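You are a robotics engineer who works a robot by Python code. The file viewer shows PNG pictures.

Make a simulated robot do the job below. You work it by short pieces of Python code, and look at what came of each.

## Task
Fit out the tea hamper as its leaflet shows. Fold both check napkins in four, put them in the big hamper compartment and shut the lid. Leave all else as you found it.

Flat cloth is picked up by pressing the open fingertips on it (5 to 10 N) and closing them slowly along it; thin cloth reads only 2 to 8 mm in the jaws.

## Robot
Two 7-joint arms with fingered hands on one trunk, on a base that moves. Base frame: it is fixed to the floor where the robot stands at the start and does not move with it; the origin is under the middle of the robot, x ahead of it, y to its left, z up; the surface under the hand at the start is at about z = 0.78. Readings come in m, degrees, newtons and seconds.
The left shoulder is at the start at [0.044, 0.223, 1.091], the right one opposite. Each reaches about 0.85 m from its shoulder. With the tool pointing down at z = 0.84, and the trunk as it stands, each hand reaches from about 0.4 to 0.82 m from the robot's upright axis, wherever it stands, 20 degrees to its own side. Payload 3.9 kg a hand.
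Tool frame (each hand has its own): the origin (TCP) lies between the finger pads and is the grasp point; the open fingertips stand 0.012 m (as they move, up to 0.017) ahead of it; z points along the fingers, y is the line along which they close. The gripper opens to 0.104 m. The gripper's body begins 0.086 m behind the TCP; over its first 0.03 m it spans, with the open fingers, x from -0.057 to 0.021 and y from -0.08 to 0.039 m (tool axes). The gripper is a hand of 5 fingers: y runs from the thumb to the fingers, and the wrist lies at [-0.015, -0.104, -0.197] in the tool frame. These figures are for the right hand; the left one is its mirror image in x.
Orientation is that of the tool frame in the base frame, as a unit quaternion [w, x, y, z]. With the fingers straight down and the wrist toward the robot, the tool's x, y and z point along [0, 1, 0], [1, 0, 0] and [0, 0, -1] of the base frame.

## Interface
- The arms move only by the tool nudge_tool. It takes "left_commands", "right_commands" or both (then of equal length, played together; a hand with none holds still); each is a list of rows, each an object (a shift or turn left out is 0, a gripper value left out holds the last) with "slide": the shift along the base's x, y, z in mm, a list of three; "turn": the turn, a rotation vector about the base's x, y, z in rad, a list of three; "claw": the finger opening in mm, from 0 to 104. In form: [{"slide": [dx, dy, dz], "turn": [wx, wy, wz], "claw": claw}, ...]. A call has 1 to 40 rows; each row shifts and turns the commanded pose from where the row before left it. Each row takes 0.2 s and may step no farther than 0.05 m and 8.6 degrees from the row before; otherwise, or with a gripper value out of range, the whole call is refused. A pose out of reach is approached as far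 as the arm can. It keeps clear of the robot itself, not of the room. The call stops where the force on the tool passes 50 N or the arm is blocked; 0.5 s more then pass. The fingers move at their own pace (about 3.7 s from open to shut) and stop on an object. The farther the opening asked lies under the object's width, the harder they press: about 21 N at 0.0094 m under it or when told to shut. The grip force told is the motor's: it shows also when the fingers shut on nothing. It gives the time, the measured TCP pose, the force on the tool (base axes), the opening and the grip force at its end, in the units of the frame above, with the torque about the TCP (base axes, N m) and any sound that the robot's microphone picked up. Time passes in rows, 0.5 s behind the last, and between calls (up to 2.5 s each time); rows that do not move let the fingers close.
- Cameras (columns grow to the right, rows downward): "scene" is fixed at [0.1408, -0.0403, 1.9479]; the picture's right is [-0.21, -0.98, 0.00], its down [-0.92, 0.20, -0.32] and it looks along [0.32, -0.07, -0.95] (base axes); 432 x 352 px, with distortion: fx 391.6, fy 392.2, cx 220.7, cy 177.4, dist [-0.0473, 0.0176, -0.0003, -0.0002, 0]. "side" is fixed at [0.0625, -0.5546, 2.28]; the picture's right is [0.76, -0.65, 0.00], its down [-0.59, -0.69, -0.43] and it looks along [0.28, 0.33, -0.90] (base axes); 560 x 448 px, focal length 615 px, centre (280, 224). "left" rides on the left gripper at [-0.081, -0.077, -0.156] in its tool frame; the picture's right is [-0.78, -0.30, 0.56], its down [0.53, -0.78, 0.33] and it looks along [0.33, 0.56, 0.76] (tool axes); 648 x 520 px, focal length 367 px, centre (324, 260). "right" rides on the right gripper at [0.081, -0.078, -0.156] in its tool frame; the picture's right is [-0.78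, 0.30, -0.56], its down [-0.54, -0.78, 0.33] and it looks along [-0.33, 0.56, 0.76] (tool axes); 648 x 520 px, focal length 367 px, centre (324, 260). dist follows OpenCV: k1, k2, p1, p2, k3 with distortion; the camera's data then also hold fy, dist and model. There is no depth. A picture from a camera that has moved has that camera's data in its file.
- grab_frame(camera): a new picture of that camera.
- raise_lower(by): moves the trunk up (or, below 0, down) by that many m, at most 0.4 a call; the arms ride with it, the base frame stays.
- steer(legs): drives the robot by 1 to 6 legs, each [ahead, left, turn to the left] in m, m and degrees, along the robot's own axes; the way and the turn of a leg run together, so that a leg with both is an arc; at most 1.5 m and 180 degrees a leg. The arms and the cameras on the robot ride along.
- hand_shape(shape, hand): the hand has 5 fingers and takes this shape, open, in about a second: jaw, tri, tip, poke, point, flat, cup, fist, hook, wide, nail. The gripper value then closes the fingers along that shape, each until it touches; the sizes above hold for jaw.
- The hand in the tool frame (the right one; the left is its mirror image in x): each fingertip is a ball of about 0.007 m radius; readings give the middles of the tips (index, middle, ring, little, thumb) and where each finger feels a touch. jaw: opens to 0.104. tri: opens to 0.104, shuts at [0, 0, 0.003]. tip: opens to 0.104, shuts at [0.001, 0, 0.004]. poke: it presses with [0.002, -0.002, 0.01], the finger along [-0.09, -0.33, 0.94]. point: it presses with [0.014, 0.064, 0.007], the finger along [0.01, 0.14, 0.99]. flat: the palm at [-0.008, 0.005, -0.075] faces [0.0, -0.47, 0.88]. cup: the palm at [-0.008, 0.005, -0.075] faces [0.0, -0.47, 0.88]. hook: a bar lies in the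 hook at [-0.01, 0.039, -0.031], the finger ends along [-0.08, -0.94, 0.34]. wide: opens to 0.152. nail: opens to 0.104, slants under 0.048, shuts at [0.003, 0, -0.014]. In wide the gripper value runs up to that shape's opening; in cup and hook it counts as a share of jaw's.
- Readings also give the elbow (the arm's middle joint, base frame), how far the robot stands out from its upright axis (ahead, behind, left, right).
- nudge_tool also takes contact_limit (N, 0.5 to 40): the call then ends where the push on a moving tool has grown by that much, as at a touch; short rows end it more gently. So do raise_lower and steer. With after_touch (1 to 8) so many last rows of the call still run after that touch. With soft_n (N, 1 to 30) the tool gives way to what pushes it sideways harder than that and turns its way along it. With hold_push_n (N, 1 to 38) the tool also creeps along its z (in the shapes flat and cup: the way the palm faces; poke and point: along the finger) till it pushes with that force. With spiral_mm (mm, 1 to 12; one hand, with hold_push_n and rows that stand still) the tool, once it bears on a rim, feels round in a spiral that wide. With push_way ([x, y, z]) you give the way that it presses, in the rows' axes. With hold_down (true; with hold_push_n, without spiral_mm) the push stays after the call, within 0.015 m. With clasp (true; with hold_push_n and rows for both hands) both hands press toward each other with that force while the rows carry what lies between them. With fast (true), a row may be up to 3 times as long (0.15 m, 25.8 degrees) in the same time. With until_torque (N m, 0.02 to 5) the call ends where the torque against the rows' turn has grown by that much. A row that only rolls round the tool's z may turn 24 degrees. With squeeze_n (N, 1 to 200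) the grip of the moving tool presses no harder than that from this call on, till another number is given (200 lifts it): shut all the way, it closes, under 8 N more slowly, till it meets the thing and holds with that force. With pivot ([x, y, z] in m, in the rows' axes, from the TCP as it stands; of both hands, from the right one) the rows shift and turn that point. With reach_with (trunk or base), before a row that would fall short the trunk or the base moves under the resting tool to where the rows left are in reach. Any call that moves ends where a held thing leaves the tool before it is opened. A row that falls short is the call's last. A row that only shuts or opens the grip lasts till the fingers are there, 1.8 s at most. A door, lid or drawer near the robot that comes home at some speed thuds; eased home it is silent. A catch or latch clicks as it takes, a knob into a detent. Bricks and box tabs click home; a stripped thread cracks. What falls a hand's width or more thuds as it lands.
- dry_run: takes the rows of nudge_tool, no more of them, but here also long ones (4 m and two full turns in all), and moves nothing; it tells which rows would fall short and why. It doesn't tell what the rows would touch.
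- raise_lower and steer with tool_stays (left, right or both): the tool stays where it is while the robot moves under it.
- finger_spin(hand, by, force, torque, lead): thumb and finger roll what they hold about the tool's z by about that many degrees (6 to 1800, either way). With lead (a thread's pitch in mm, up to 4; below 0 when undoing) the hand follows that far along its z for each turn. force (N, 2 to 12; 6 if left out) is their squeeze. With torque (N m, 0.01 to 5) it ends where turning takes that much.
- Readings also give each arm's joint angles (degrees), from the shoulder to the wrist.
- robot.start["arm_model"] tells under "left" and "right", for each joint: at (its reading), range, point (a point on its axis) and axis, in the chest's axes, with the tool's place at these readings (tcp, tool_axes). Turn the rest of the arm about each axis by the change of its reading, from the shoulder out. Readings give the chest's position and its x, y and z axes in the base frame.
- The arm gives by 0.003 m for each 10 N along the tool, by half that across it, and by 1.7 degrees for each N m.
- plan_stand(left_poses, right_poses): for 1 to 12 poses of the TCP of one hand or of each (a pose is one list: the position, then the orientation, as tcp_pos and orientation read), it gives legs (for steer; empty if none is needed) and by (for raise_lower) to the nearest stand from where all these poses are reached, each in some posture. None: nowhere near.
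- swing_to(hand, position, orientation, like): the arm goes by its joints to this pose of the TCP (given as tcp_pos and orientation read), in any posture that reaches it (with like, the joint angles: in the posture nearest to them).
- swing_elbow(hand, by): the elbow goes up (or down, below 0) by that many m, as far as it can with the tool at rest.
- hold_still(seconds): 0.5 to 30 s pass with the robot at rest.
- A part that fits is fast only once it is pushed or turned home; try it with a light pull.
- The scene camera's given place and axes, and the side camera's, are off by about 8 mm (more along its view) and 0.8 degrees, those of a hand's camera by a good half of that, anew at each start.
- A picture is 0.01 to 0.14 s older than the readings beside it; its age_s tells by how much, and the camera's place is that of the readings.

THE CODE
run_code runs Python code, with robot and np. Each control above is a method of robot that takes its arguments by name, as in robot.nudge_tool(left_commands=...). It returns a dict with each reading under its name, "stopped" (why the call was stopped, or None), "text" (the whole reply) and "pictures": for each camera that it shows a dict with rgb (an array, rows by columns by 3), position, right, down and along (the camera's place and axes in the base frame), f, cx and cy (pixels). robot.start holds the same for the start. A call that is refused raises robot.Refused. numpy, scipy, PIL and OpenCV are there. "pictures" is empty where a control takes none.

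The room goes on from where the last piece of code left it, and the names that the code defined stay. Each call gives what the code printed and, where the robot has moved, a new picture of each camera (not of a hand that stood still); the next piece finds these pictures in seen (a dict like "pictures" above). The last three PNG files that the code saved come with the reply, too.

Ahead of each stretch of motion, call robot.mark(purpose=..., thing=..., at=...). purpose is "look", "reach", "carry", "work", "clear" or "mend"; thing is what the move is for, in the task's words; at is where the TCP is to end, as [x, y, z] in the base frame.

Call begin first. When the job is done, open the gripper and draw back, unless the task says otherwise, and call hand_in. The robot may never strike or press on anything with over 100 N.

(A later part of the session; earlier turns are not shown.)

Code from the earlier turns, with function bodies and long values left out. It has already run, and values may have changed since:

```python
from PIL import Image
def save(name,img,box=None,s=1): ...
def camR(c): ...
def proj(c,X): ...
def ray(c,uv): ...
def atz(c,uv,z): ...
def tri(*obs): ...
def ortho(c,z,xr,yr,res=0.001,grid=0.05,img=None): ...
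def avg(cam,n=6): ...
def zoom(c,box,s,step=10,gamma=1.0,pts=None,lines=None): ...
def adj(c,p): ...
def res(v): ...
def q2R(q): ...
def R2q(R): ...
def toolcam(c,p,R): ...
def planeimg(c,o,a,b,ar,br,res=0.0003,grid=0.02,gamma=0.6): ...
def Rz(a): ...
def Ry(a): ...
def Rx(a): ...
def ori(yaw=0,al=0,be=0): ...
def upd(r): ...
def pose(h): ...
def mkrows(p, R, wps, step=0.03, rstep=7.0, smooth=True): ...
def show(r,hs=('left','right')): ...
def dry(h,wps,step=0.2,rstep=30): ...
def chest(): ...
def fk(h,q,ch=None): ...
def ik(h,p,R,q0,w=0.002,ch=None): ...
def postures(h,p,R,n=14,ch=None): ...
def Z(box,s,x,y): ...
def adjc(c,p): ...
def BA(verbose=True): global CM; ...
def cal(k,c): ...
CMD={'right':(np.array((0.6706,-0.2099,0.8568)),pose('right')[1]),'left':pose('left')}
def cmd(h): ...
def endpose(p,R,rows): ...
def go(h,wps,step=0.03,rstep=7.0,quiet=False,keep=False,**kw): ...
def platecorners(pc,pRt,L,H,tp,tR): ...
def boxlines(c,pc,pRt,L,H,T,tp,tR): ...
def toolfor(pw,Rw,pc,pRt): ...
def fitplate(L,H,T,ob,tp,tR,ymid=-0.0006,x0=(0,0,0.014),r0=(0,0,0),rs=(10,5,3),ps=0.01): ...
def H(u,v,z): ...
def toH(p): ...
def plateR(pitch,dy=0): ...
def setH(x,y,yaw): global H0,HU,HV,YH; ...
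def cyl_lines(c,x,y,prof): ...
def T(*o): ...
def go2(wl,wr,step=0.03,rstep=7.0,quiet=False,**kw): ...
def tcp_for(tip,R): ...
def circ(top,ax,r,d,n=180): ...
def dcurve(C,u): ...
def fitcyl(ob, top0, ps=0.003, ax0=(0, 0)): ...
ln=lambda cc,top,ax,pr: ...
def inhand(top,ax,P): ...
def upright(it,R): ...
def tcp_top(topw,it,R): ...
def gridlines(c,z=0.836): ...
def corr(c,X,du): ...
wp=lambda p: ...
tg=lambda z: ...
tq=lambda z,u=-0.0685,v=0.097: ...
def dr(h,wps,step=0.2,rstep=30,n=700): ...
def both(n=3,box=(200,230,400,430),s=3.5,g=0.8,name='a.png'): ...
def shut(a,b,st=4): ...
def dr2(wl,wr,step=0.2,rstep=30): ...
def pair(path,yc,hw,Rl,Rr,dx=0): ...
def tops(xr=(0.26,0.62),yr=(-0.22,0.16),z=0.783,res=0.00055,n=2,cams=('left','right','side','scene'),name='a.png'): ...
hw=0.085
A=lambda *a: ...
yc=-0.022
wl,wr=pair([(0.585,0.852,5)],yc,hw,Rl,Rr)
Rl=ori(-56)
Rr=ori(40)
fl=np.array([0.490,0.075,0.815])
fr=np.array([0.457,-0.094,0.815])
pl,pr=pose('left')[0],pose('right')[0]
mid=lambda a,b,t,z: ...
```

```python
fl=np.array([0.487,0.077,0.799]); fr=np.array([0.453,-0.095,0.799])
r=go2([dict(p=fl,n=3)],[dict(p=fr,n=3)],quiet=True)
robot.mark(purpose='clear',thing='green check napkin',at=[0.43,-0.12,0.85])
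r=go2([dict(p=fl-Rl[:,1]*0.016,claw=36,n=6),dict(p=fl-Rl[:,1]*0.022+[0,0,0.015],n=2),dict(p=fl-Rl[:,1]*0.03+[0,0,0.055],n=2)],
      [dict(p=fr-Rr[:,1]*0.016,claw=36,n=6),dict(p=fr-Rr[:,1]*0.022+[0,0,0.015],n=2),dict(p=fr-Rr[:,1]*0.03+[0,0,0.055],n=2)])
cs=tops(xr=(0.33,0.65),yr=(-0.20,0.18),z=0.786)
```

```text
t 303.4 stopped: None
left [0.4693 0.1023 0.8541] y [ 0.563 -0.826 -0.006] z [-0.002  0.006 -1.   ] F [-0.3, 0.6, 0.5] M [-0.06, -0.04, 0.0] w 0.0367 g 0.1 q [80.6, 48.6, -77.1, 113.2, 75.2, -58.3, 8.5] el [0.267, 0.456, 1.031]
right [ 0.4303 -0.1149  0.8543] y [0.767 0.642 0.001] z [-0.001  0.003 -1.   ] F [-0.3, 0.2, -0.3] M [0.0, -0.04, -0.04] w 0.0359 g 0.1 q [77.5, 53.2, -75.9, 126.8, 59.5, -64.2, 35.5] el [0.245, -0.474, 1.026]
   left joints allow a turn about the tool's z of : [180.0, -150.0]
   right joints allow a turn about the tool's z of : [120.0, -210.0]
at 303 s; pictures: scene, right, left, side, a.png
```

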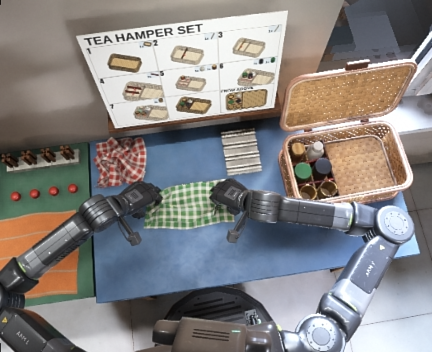

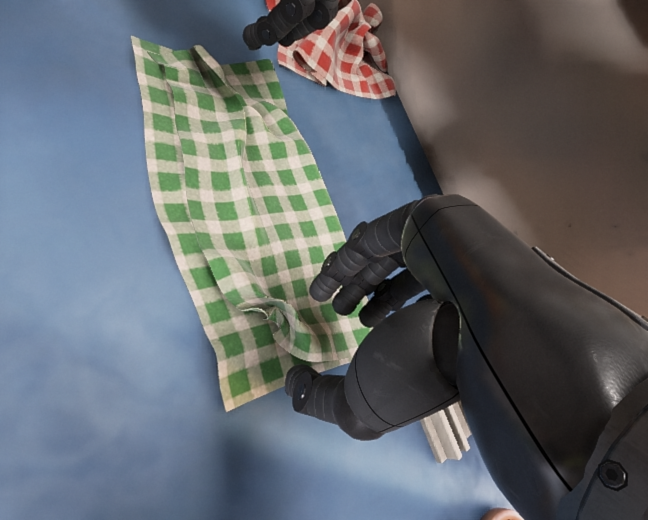

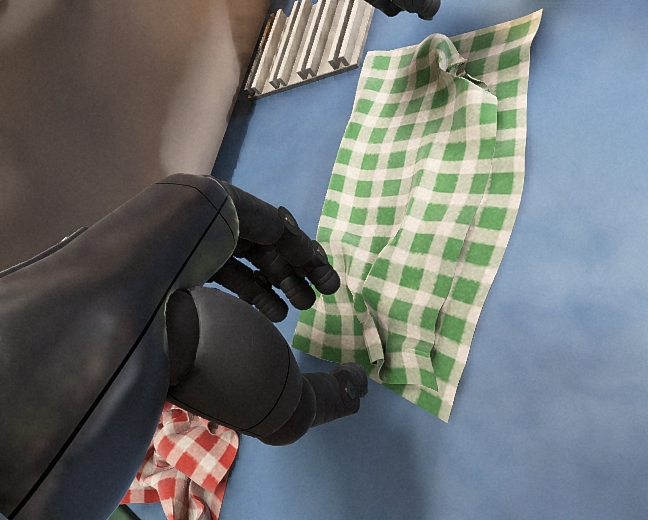

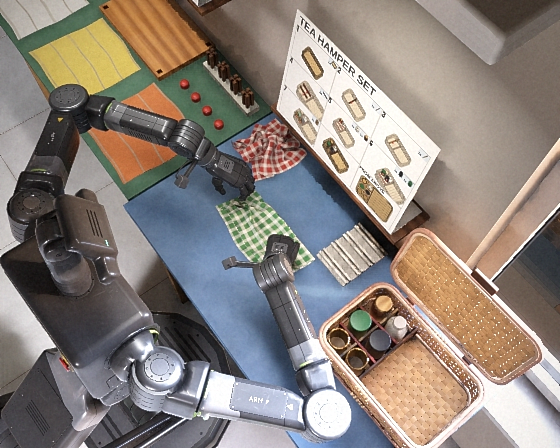

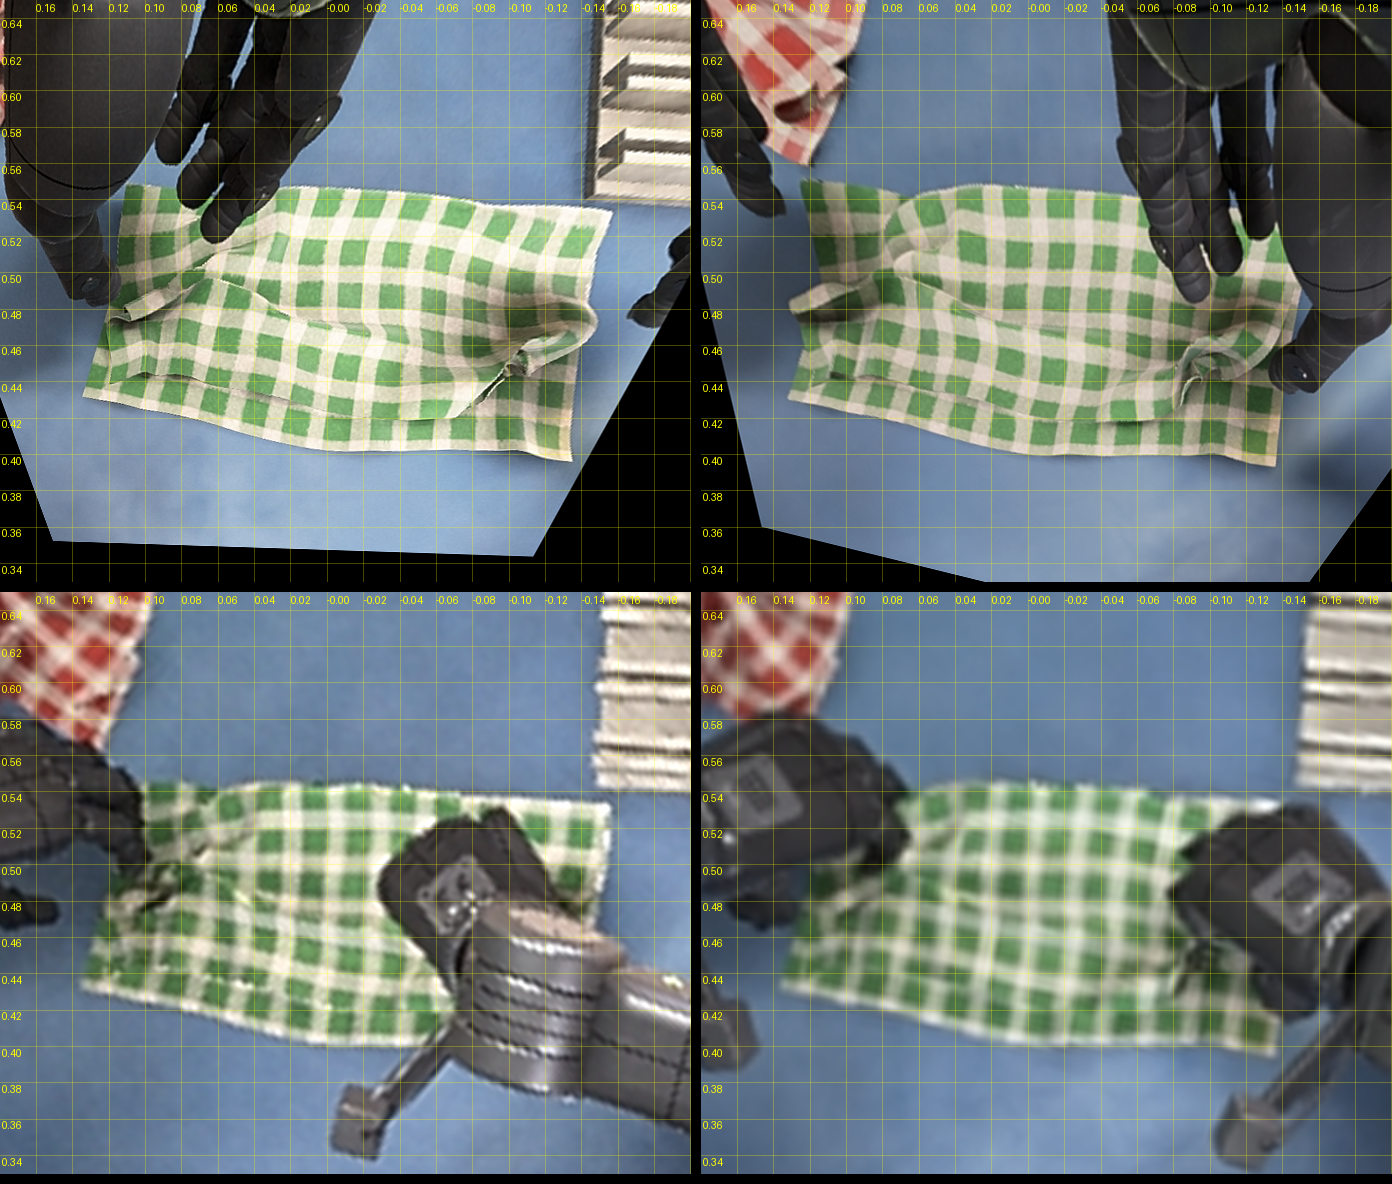

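```python
l2=cal('left',avg('left',4)); c2=cal('right',avg('right',4))
a=zoom(c2,(205,270,345,410),5,step=10,gamma=0.8); b=zoom(l2,(405,0,545,140),5,step=10,gamma=0.9)
o=Image.new('RGB',(1410,700)); o.paste(a,(0,0)); o.paste(b,(710,0)); o.save('a.png')
a=zoom(l2,(290,260,470,430),4,step=10,gamma=0.8); b=zoom(c2,(125,20,295,190),4,step=10,gamma=0.8)
o=Image.new('RGB',(1410,700)); o.paste(a,(0,0)); o.paste(b,(730,0)); o.save('b.png')
```

```text
at 303 s; pictures: a.png, b.png
```

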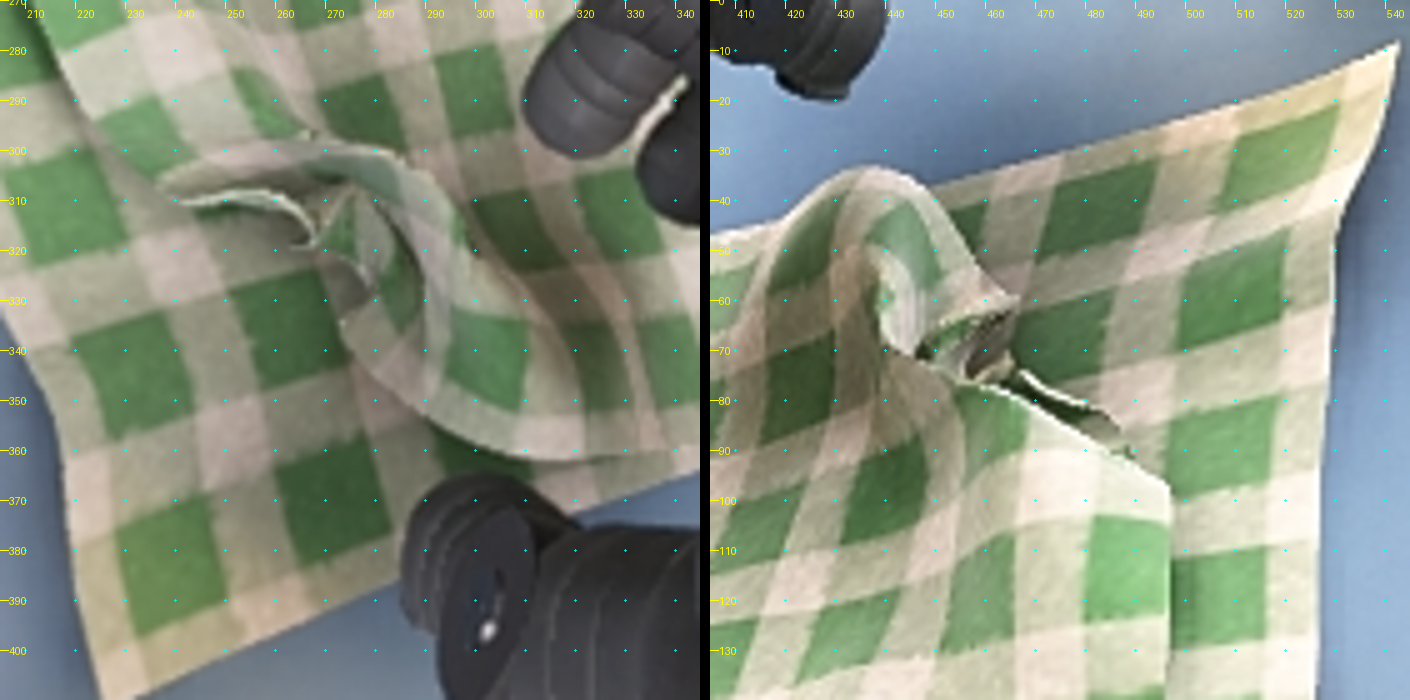

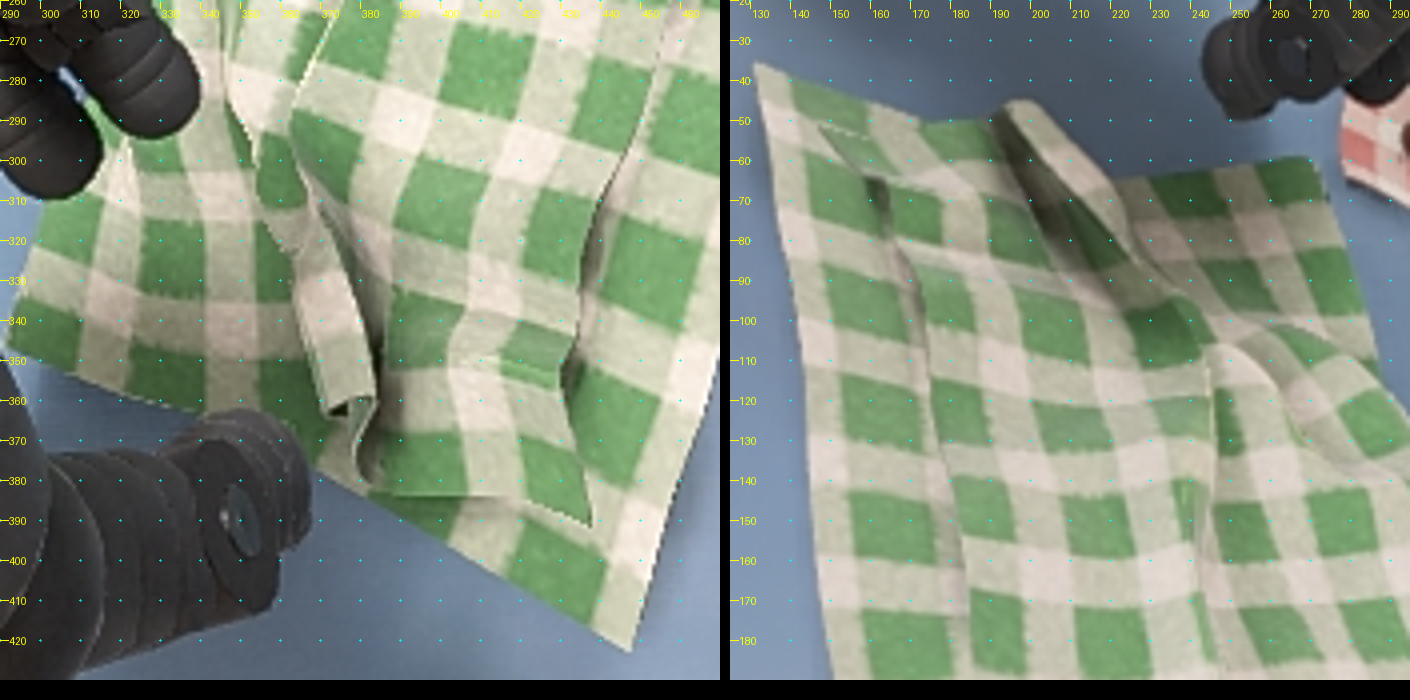

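```python
for nm,a,b in [('tip?',(266,319),(465,73)),('edge turn',(237,308),(497,97)),('right turn',(273,335),(466,60)),('crest',(283,301),(440,70)),('sq',(278,328),(457,64)),('Lcorner',(147,51),(438,391)),('Lpleat top',(196,45),(377,361)),('Lfold end',(268,59),(291,346)),('botL',(131,36),(448,422)),('botR',(226,411),(542,9))]:
    print(nm,tri((c2,A(*a)),(l2,A(*b))))
print(atz(c2,A(271,323),0.79),atz(c2,A(266,319),0.787))
```

```text
tip? (array([ 0.4412, -0.0952,  0.7887]), [[2.0, -0.5], [1.9, 0.4]])
edge turn (array([ 0.4255, -0.0796,  0.7777]), [[-4.4, 0.9], [-4.4, -0.9]])
right turn (array([ 0.4415, -0.1069,  0.7886]), [[2.1, -0.6], [2.0, 0.4]])
crest (array([ 0.4524, -0.0893,  0.8025]), [[4.3, -1.2], [4.2, 0.9]])
sq (array([ 0.4468, -0.1041,  0.7899]), [[2.7, -0.8], [2.6, 0.5]])
Lcorner (array([0.4383, 0.1201, 0.7862]), [[0.8, 0.0], [1.0, 0.4]])
Lpleat top (array([0.467 , 0.1109, 0.8063]), [[1.3, -0.1], [1.6, 0.6]])
Lfold end (array([0.5348, 0.111 , 0.8013]), [[1.2, -0.4], [1.5, 0.5]])
botL (array([0.4322, 0.1346, 0.7837]), [[0.6, 0.0], [0.7, 0.3]])
botR (array([ 0.3957, -0.1356,  0.7843]), [[2.4, -0.8], [2.3, 0.1]])
[ 0.4413 -0.0988  0.79  ] [ 0.4406 -0.095   0.787 ]
at 303 s; pictures: none, as the robot has not moved
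```

```python
CMD['right']=pose('right'); CMD['left']=pose('left')
gr=np.array([0.4550,-0.0885,0.7985]); gl=np.array([0.4715,0.099,0.7985]); Rr=ori(40,2.0); Rl=ori(-14,2.0)
robot.mark(purpose='mend',thing='green check napkin',at=[float(x) for x in gr])
r=go2([dict(p=gl+[0,0,0.024],R=Rl,claw=32,n=6),dict(p=gl,n=4)],
      [dict(p=gr+[0,0,0.024],R=Rr,claw=24,n=6),dict(p=gr,n=4)])
l2,c2=both(n=2,box=(200,230,400,430),s=3.5)
```

```text
t 305.8 stopped: None
left [0.4723 0.099  0.7985] y [ 0.969 -0.243  0.043] z [ 0.041 -0.014 -0.999] F [-0.4, -0.1, 0.8] M [0.04, -0.01, 0.02] w 0.0317 g 0.0 q [70.5, 42.6, -79.4, 120.8, 34.4, -75.0, 65.7] el [0.274, 0.43, 0.983]
right [ 0.455  -0.088   0.7987] y [0.766 0.642 0.033] z [ 0.025  0.021 -0.999] F [-0.2, 0.1, 0.0] M [-0.01, -0.01, -0.03] w 0.0239 g 0.1 q [70.9, 47.0, -78.7, 119.5, 49.0, -58.7, 36.5] el [0.259, -0.449, 0.9921]
   left joints allow a turn about the tool's z of : [220.0, -110.0]
   right joints allow a turn about the tool's z of : [130.0, -200.0]
at 306 s; pictures: scene, right, left, side, a.png
```

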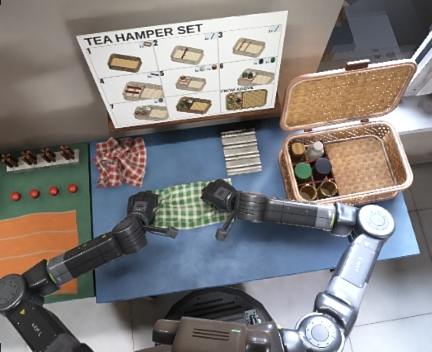

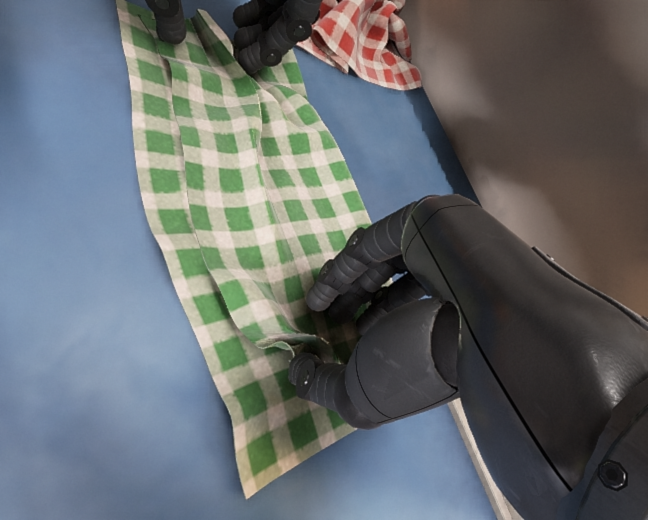

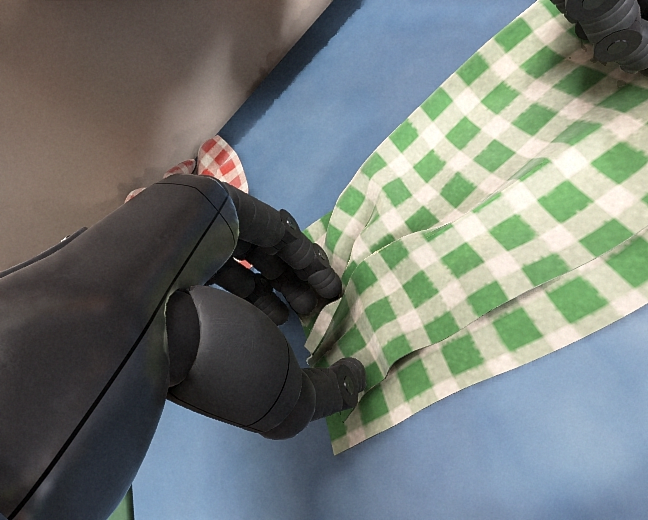

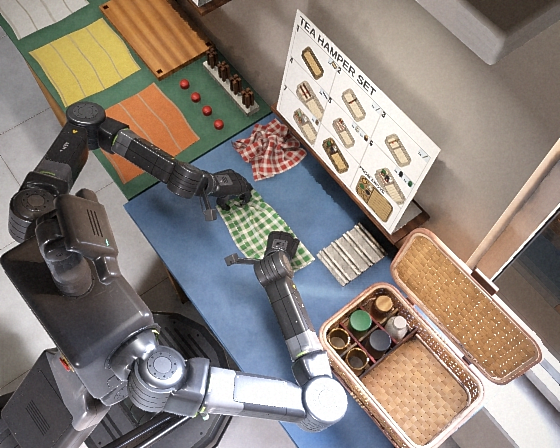

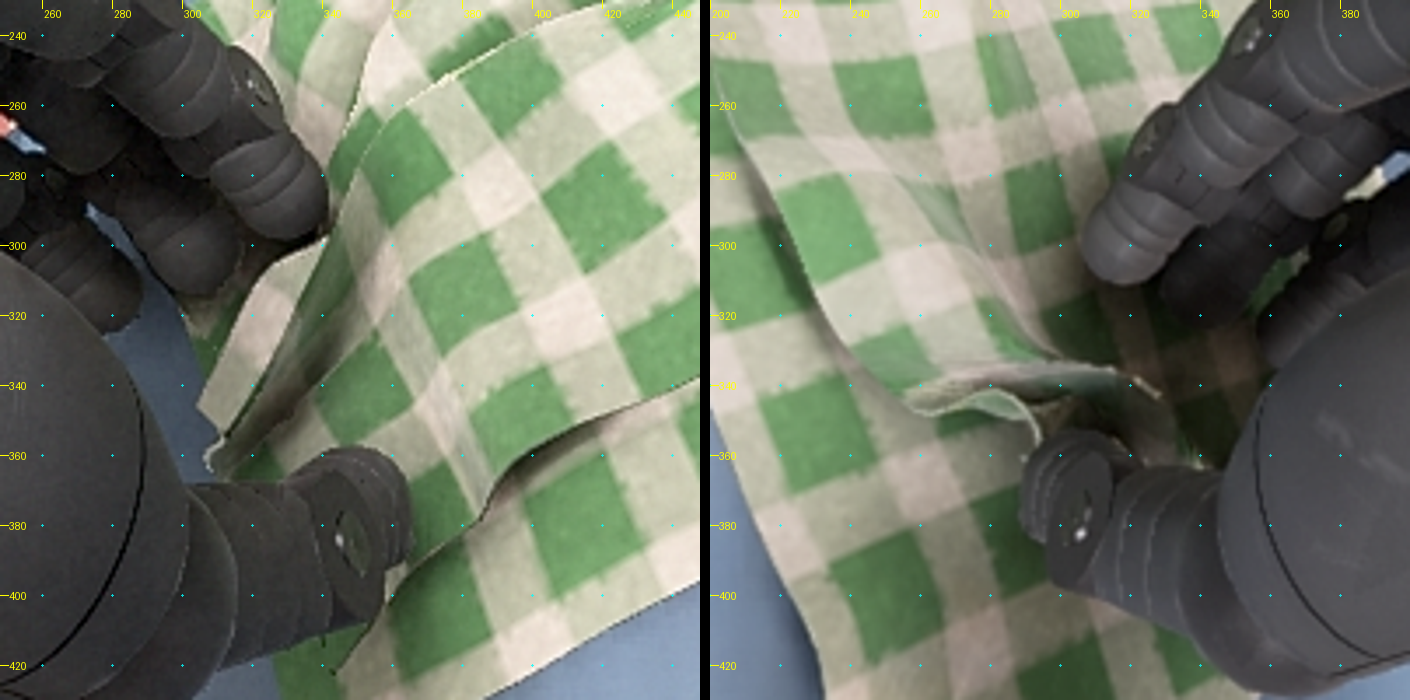

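```python
robot.mark(purpose='work',thing='green check napkin',at=[0.439,-0.102,0.796])
gr2=gr+[0.004,0.001,0]; ey_r=ori(40)[:,1]; ey_l=ori(-14)[:,1]
wl=[dict(p=gl,n=1),dict(n=4)]+[dict(p=gl+ey_l*0.008*(i+1)/10,claw=32+3.4*(i+1),n=1) for i in range(10)]+[dict(n=1)]
wr=[dict(p=gr2,n=1),dict(n=4)]+[dict(p=gr2-ey_r*0.026*(i+1)/10,claw=24+5.0*(i+1),n=1) for i in range(10)]+[dict(n=1)]
r=go2(wl,wr,hold_push_n=4)
l2,c2=both(n=2,box=(190,220,420,480),s=3)
```

```text
t 309.6 stopped: None
left [0.4796 0.0964 0.7941] y [ 0.97  -0.241  0.038] z [ 0.035 -0.013 -0.999] F [-1.3, 0.4, 5.1] M [0.06, 0.21, -0.01] w 0.0653 g 0.0 q [70.3, 41.5, -79.4, 118.4, 34.6, -74.1, 64.7] el [0.276, 0.425, 0.98]
right [ 0.4388 -0.1043  0.7928] y [0.768 0.64  0.029] z [ 0.022  0.018 -1.   ] F [-1.2, -1.0, 7.2] M [-0.25, 0.3, -0.01] w 0.0683 g 5.6 q [69.1, 50.6, -78.7, 122.4, 48.2, -57.9, 36.4] el [0.243, -0.464, 0.992]
   left joints allow a turn about the tool's z of : [220.0, -110.0]
   right joints allow a turn about the tool's z of : [130.0, -200.0]
at 310 s; pictures: scene, right, left, side, a.png
```

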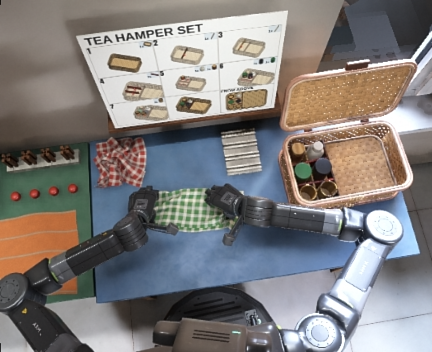

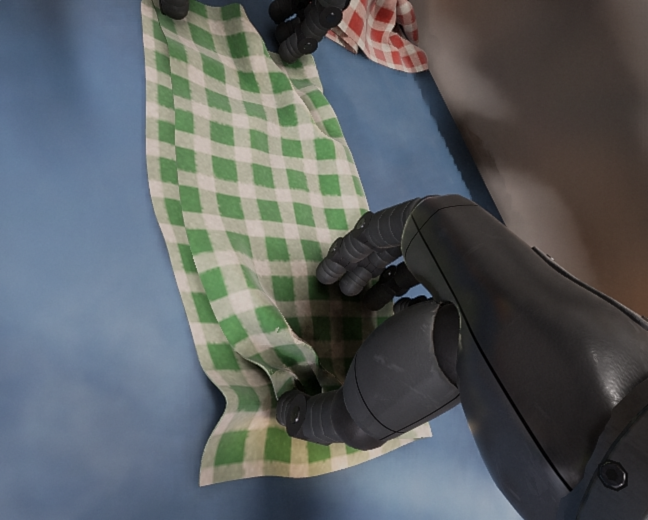

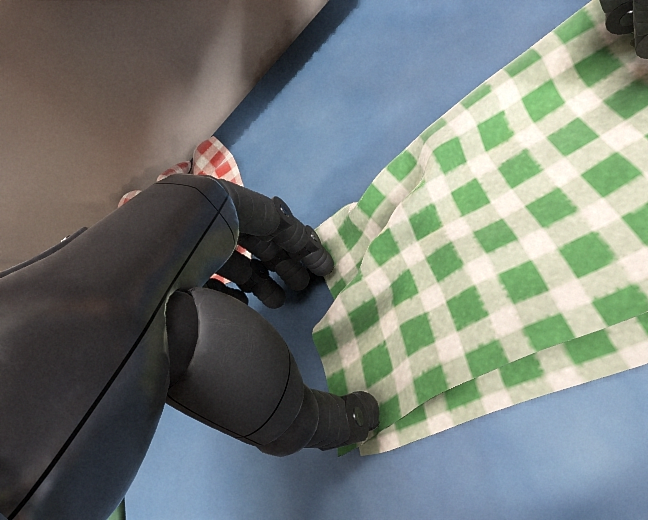

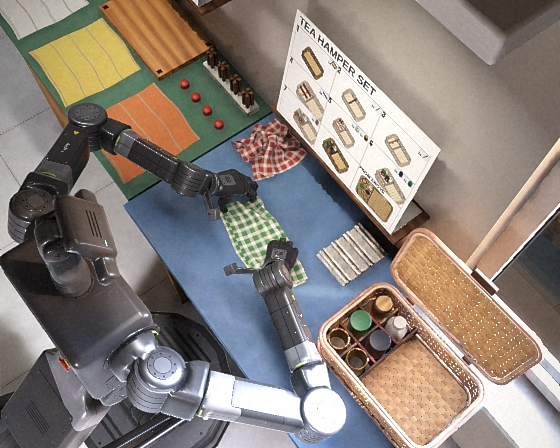

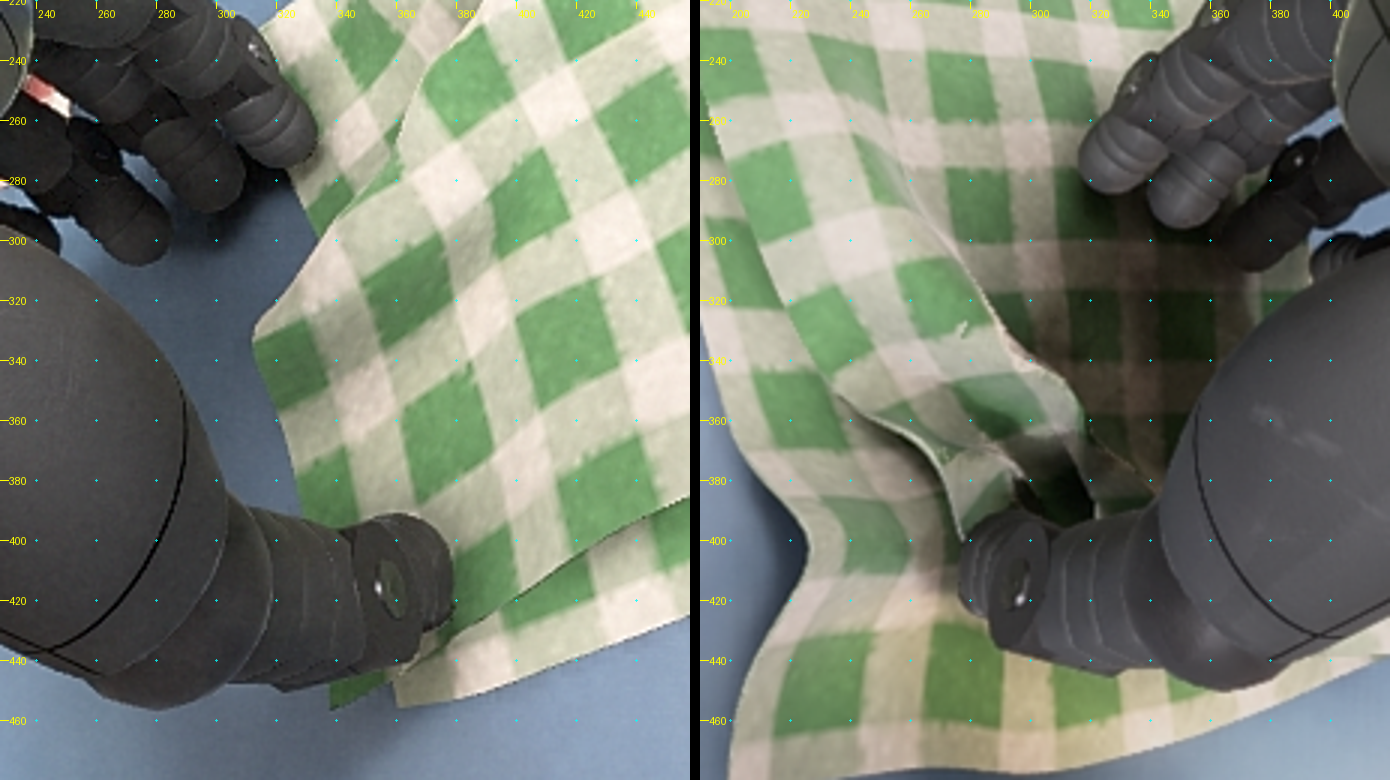

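```python
pl,pr=cmd('left')[0],cmd('right')[0]
robot.mark(purpose='clear',thing='green check napkin',at=[float(x) for x in pr+[-0.01,-0.015,0.05]])
r=go2([dict(p=pl+[0,0,0.02],n=2),dict(p=pl+[-0.015,0.012,0.055],n=2)],[dict(p=pr+[0,0,0.02],n=2),dict(p=pr+[-0.01,-0.015,0.055],n=2)])
cs=tops(xr=(0.30,0.60),yr=(-0.21,0.17),z=0.786)
l2,c2=cs[:2]
zoom(c2,(180,230,380,440),5,step=10,gamma=0.8).save('b.png')
```

```text
t 311.4 stopped: None
left [0.4657 0.1086 0.8472] y [ 0.97  -0.241  0.04 ] z [ 0.038 -0.013 -0.999] F [-0.8, 0.0, 0.8] M [0.02, -0.05, 0.02] w 0.0666 g 0.1 q [74.6, 44.7, -75.0, 124.9, 41.6, -79.8, 64.0] el [0.274, 0.44, 1.003]
right [ 0.4296 -0.1192  0.8452] y [0.766 0.642 0.033] z [ 0.025  0.021 -0.999] F [0.0, 0.2, -0.3] M [-0.01, 0.01, -0.01] w 0.0735 g 0.0 q [74.0, 54.9, -74.6, 127.8, 56.3, -62.0, 35.2] el [0.234, -0.48, 1.018]
   left joints allow a turn about the tool's z of : [220.0, -110.0]
   right joints allow a turn about the tool's z of : [120.0, -210.0]
at 311 s; pictures: scene, right, left, side, a.png, b.png
```

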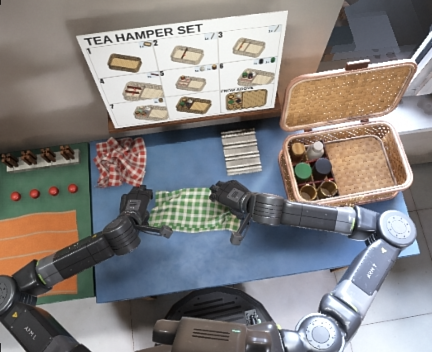

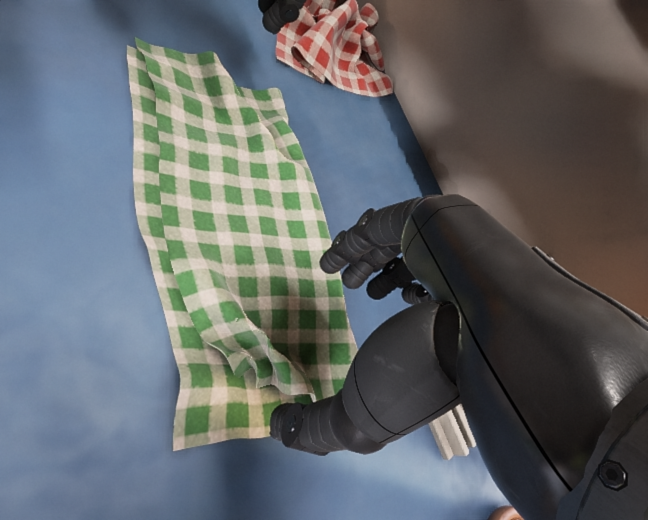

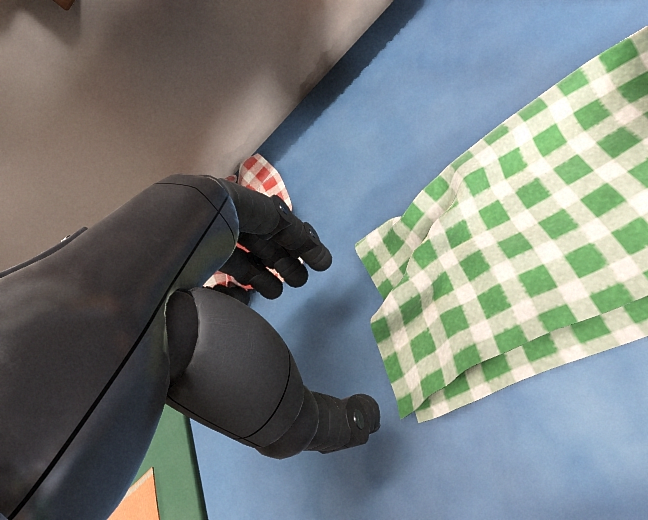

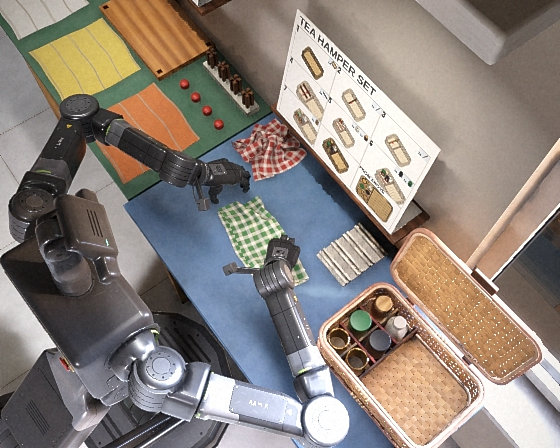

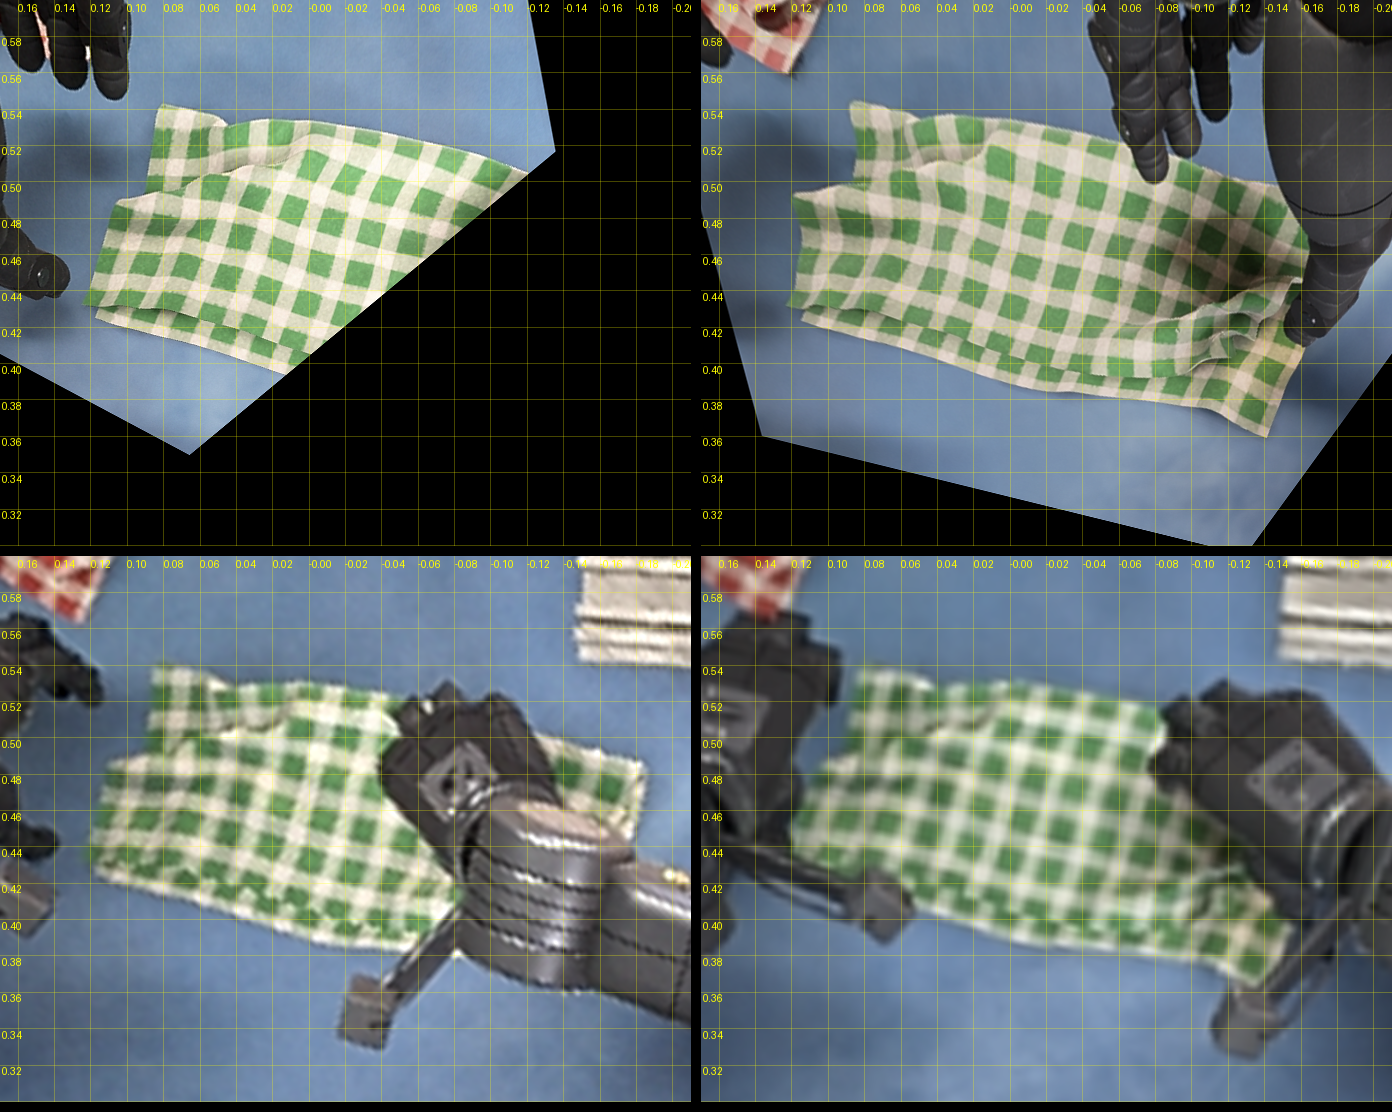

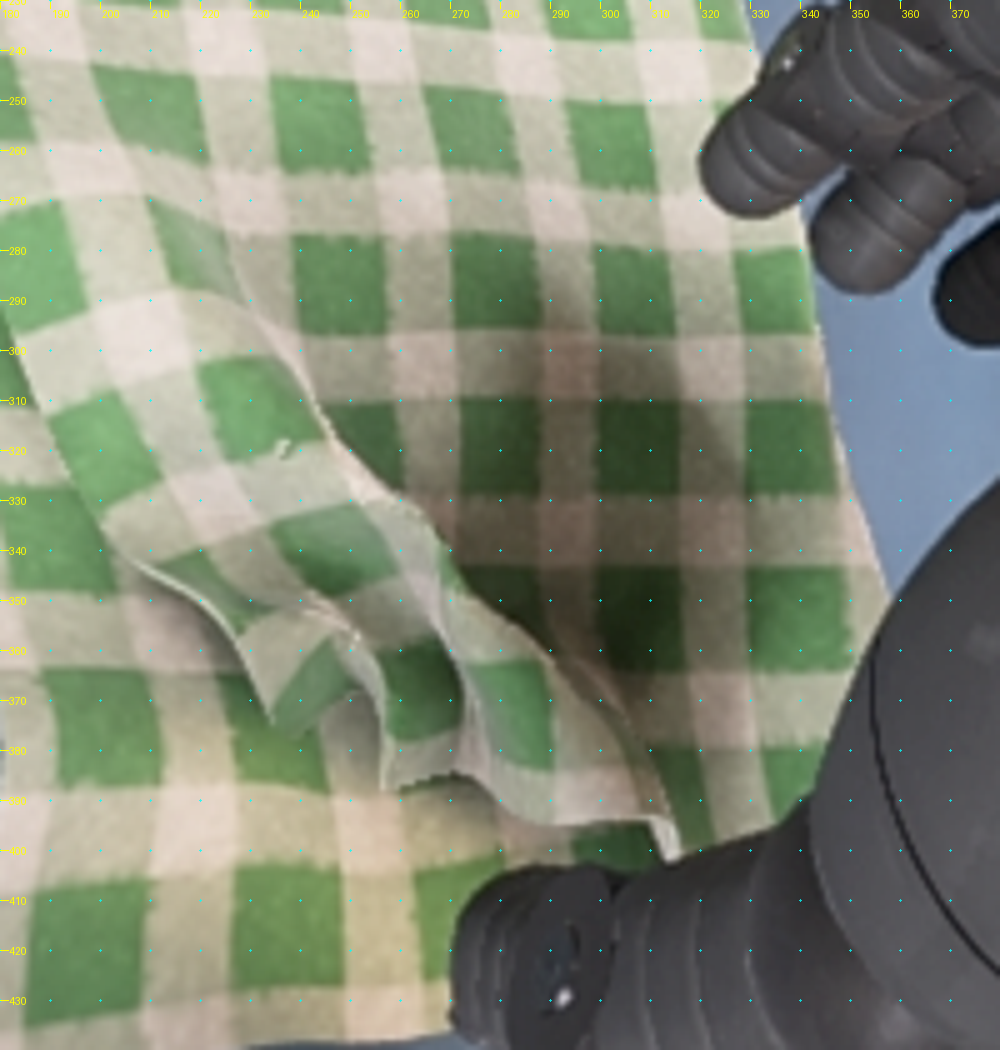

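```python
print(atz(c2,A(257,387),0.79),atz(c2,A(265,368),0.79),atz(c2,A(290,358),0.80))
CMD['right']=pose('right'); CMD['left']=pose('left')
Rr=ori(6,-0.3); Rl=ori(-25,-0.3); ey_r=ori(6)[:,1]; ey_l=ori(-25)[:,1]
gr=np.array([0.420,-0.1275,0.7985])+ey_r*0.0235; gl=np.array([0.446,0.104,0.7985])+ey_l*0.041
robot.mark(purpose='mend',thing='green check napkin',at=[float(x) for x in gr])
r=go2([dict(p=gl+[0,0,0.024],R=Rl,n=7),dict(p=gl,n=4)],
      [dict(p=gr+[0,0,0.024],R=Rr,claw=32,n=7),dict(p=gr,n=4)])
M0={h:(np.array(r[h+'_wrist_force']),np.array(r[h+'_moment'])) for h in('left','right')}
l2,c2=both(n=2,box=(200,230,420,460),s=3)
```

```text
[ 0.4115 -0.1334  0.79  ] [ 0.421  -0.1259  0.79  ] [ 0.4338 -0.1269  0.8   ]
t 313.9 stopped: None
left [0.4836 0.0873 0.7986] y [ 0.904 -0.428 -0.003] z [-0.002  0.003 -1.   ] F [-0.4, 0.0, 1.0] M [0.05, 0.01, 0.01] w 0.0666 g 0.2 q [72.2, 41.5, -78.6, 115.2, 43.5, -68.1, 50.9] el [0.28, 0.426, 0.988]
right [ 0.4433 -0.1243  0.7986] y [ 0.995  0.105 -0.003] z [-0.003 -0.    -1.   ] F [-0.3, -0.1, -0.1] M [0.03, -0.03, -0.01] w 0.0341 g 0.2 q [67.7, 45.2, -77.1, 126.6, 33.8, -83.6, 72.4] el [0.26, -0.442, 0.977]
   left joints allow a turn about the tool's z of : [200.0, -130.0]
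   right joints allow a turn about the tool's z of : [100.0, -230.0]
at 314 s; pictures: scene, right, left, side, a.png
```

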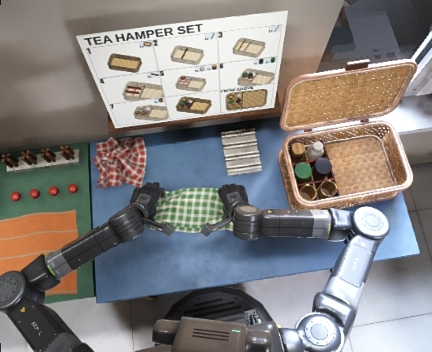

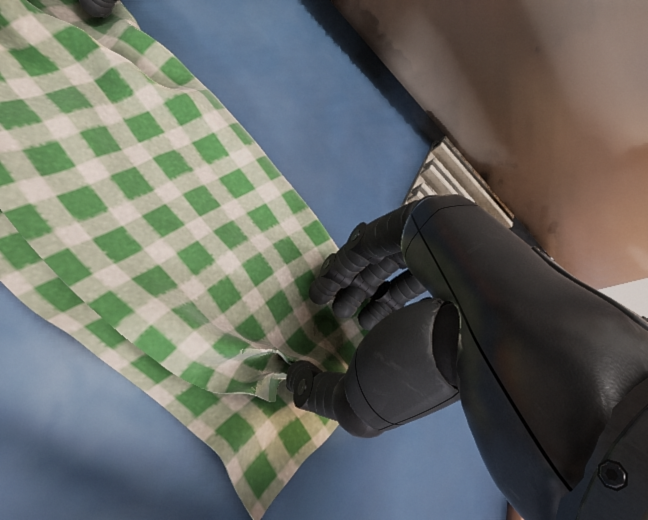

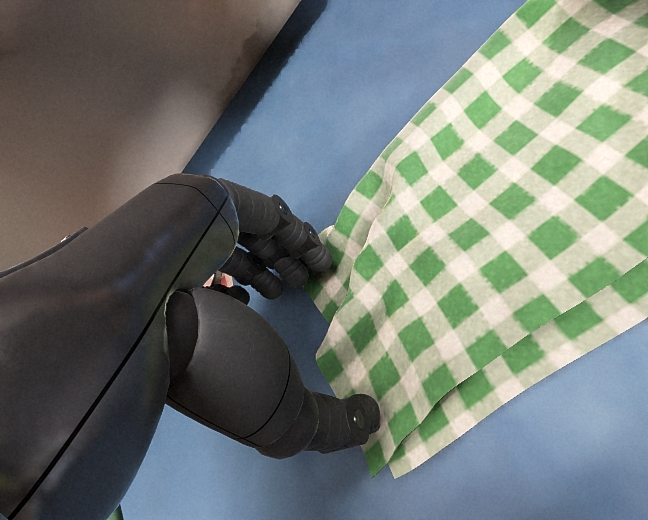

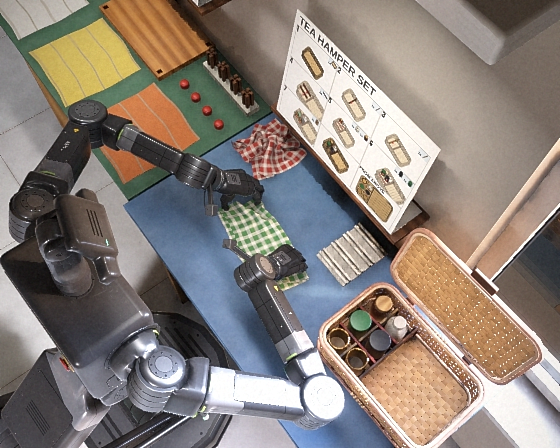

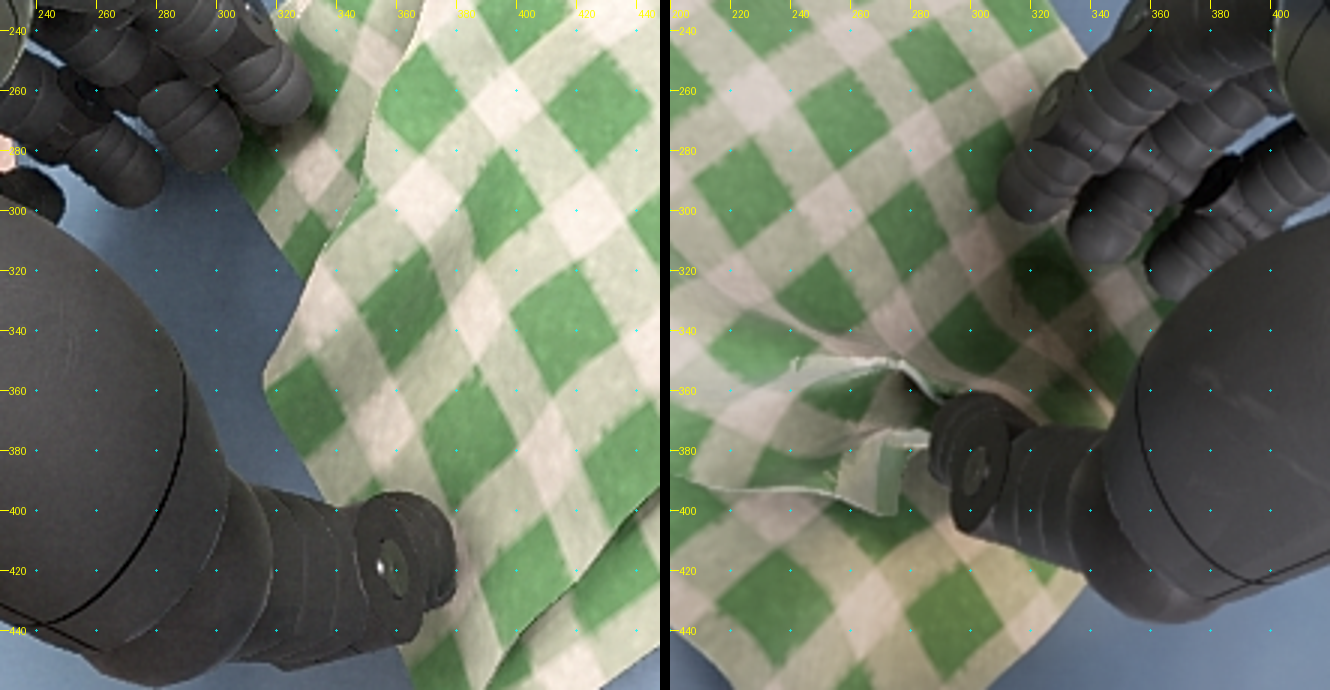

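```python
robot.mark(purpose='work',thing='green check napkin',at=[0.423,-0.127,0.795])
gl=gl-0.006*Rl[:,0]
r=go2([dict(p=gl,n=1),dict(n=5)],[dict(n=6)],hold_push_n=7)
def lever(h,r):
    F=np.array(r.get(h+'_mean force',r[h+'_wrist_force']))-M0[h][0]; M=np.array(r[h+'_moment'])-M0[h][1]
    rr=np.array([-M[1],M[0],0])/F[2]; R=pose(h)[1]; print(h,'Fz',F[2].round(1),'lever tool x,y',(R.T@rr)[:2].round(3), r[h+'_fingertips'])
lever('left',r); lever('right',r)
```

```text
t 315.7 stopped: None
left [0.4807 0.0815 0.7926] y [ 0.904 -0.428  0.001] z [ 0.002  0.001 -1.   ] F [-1.0, -0.2, 5.4] M [0.03, -0.07, 0.01] w 0.0666 g 0.0 q [71.3, 40.7, -78.9, 115.1, 41.9, -68.0, 51.8] el [0.281, 0.422, 0.983]
right [ 0.444  -0.1243  0.7923] y [0.994 0.107 0.001] z [ 0.001  0.001 -1.   ] F [0.1, 0.3, 6.2] M [0.02, 0.06, -0.02] w 0.027 g 1.1 q [66.7, 45.2, -77.4, 126.0, 32.7, -82.5, 72.4] el [0.258, -0.442, 0.973]
   left_mean force : [-0.67, 0.15, 3.05]
   right_mean force : [-0.47, -0.04, 4.87]
   left joints allow a turn about the tool's z of : [200.0, -120.0]
   right joints allow a turn about the tool's z of : [100.0, -230.0]
left Fz 2.0 lever tool x,y [0.008 0.039] [[-0.0056, 0.0402, 0.0039], [0.0114, 0.0402, 0.0041], [0.0272, 0.0399, 0.0018], [0.0421, 0.0394, -0.0104], [0.0005, -0.0409, 0.0031]]
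right Fz 5.0 lever tool x,y [-0.    -0.018] [[0.0061, 0.0202, 0.0035], [-0.0109, 0.0211, 0.0036], [-0.028, 0.0159, -0.0001], [-0.0433, 0.0181, -0.0127], [0.001, -0.0182, 0.0023]]
at 316 s; pictures: scene, right, left, side
```

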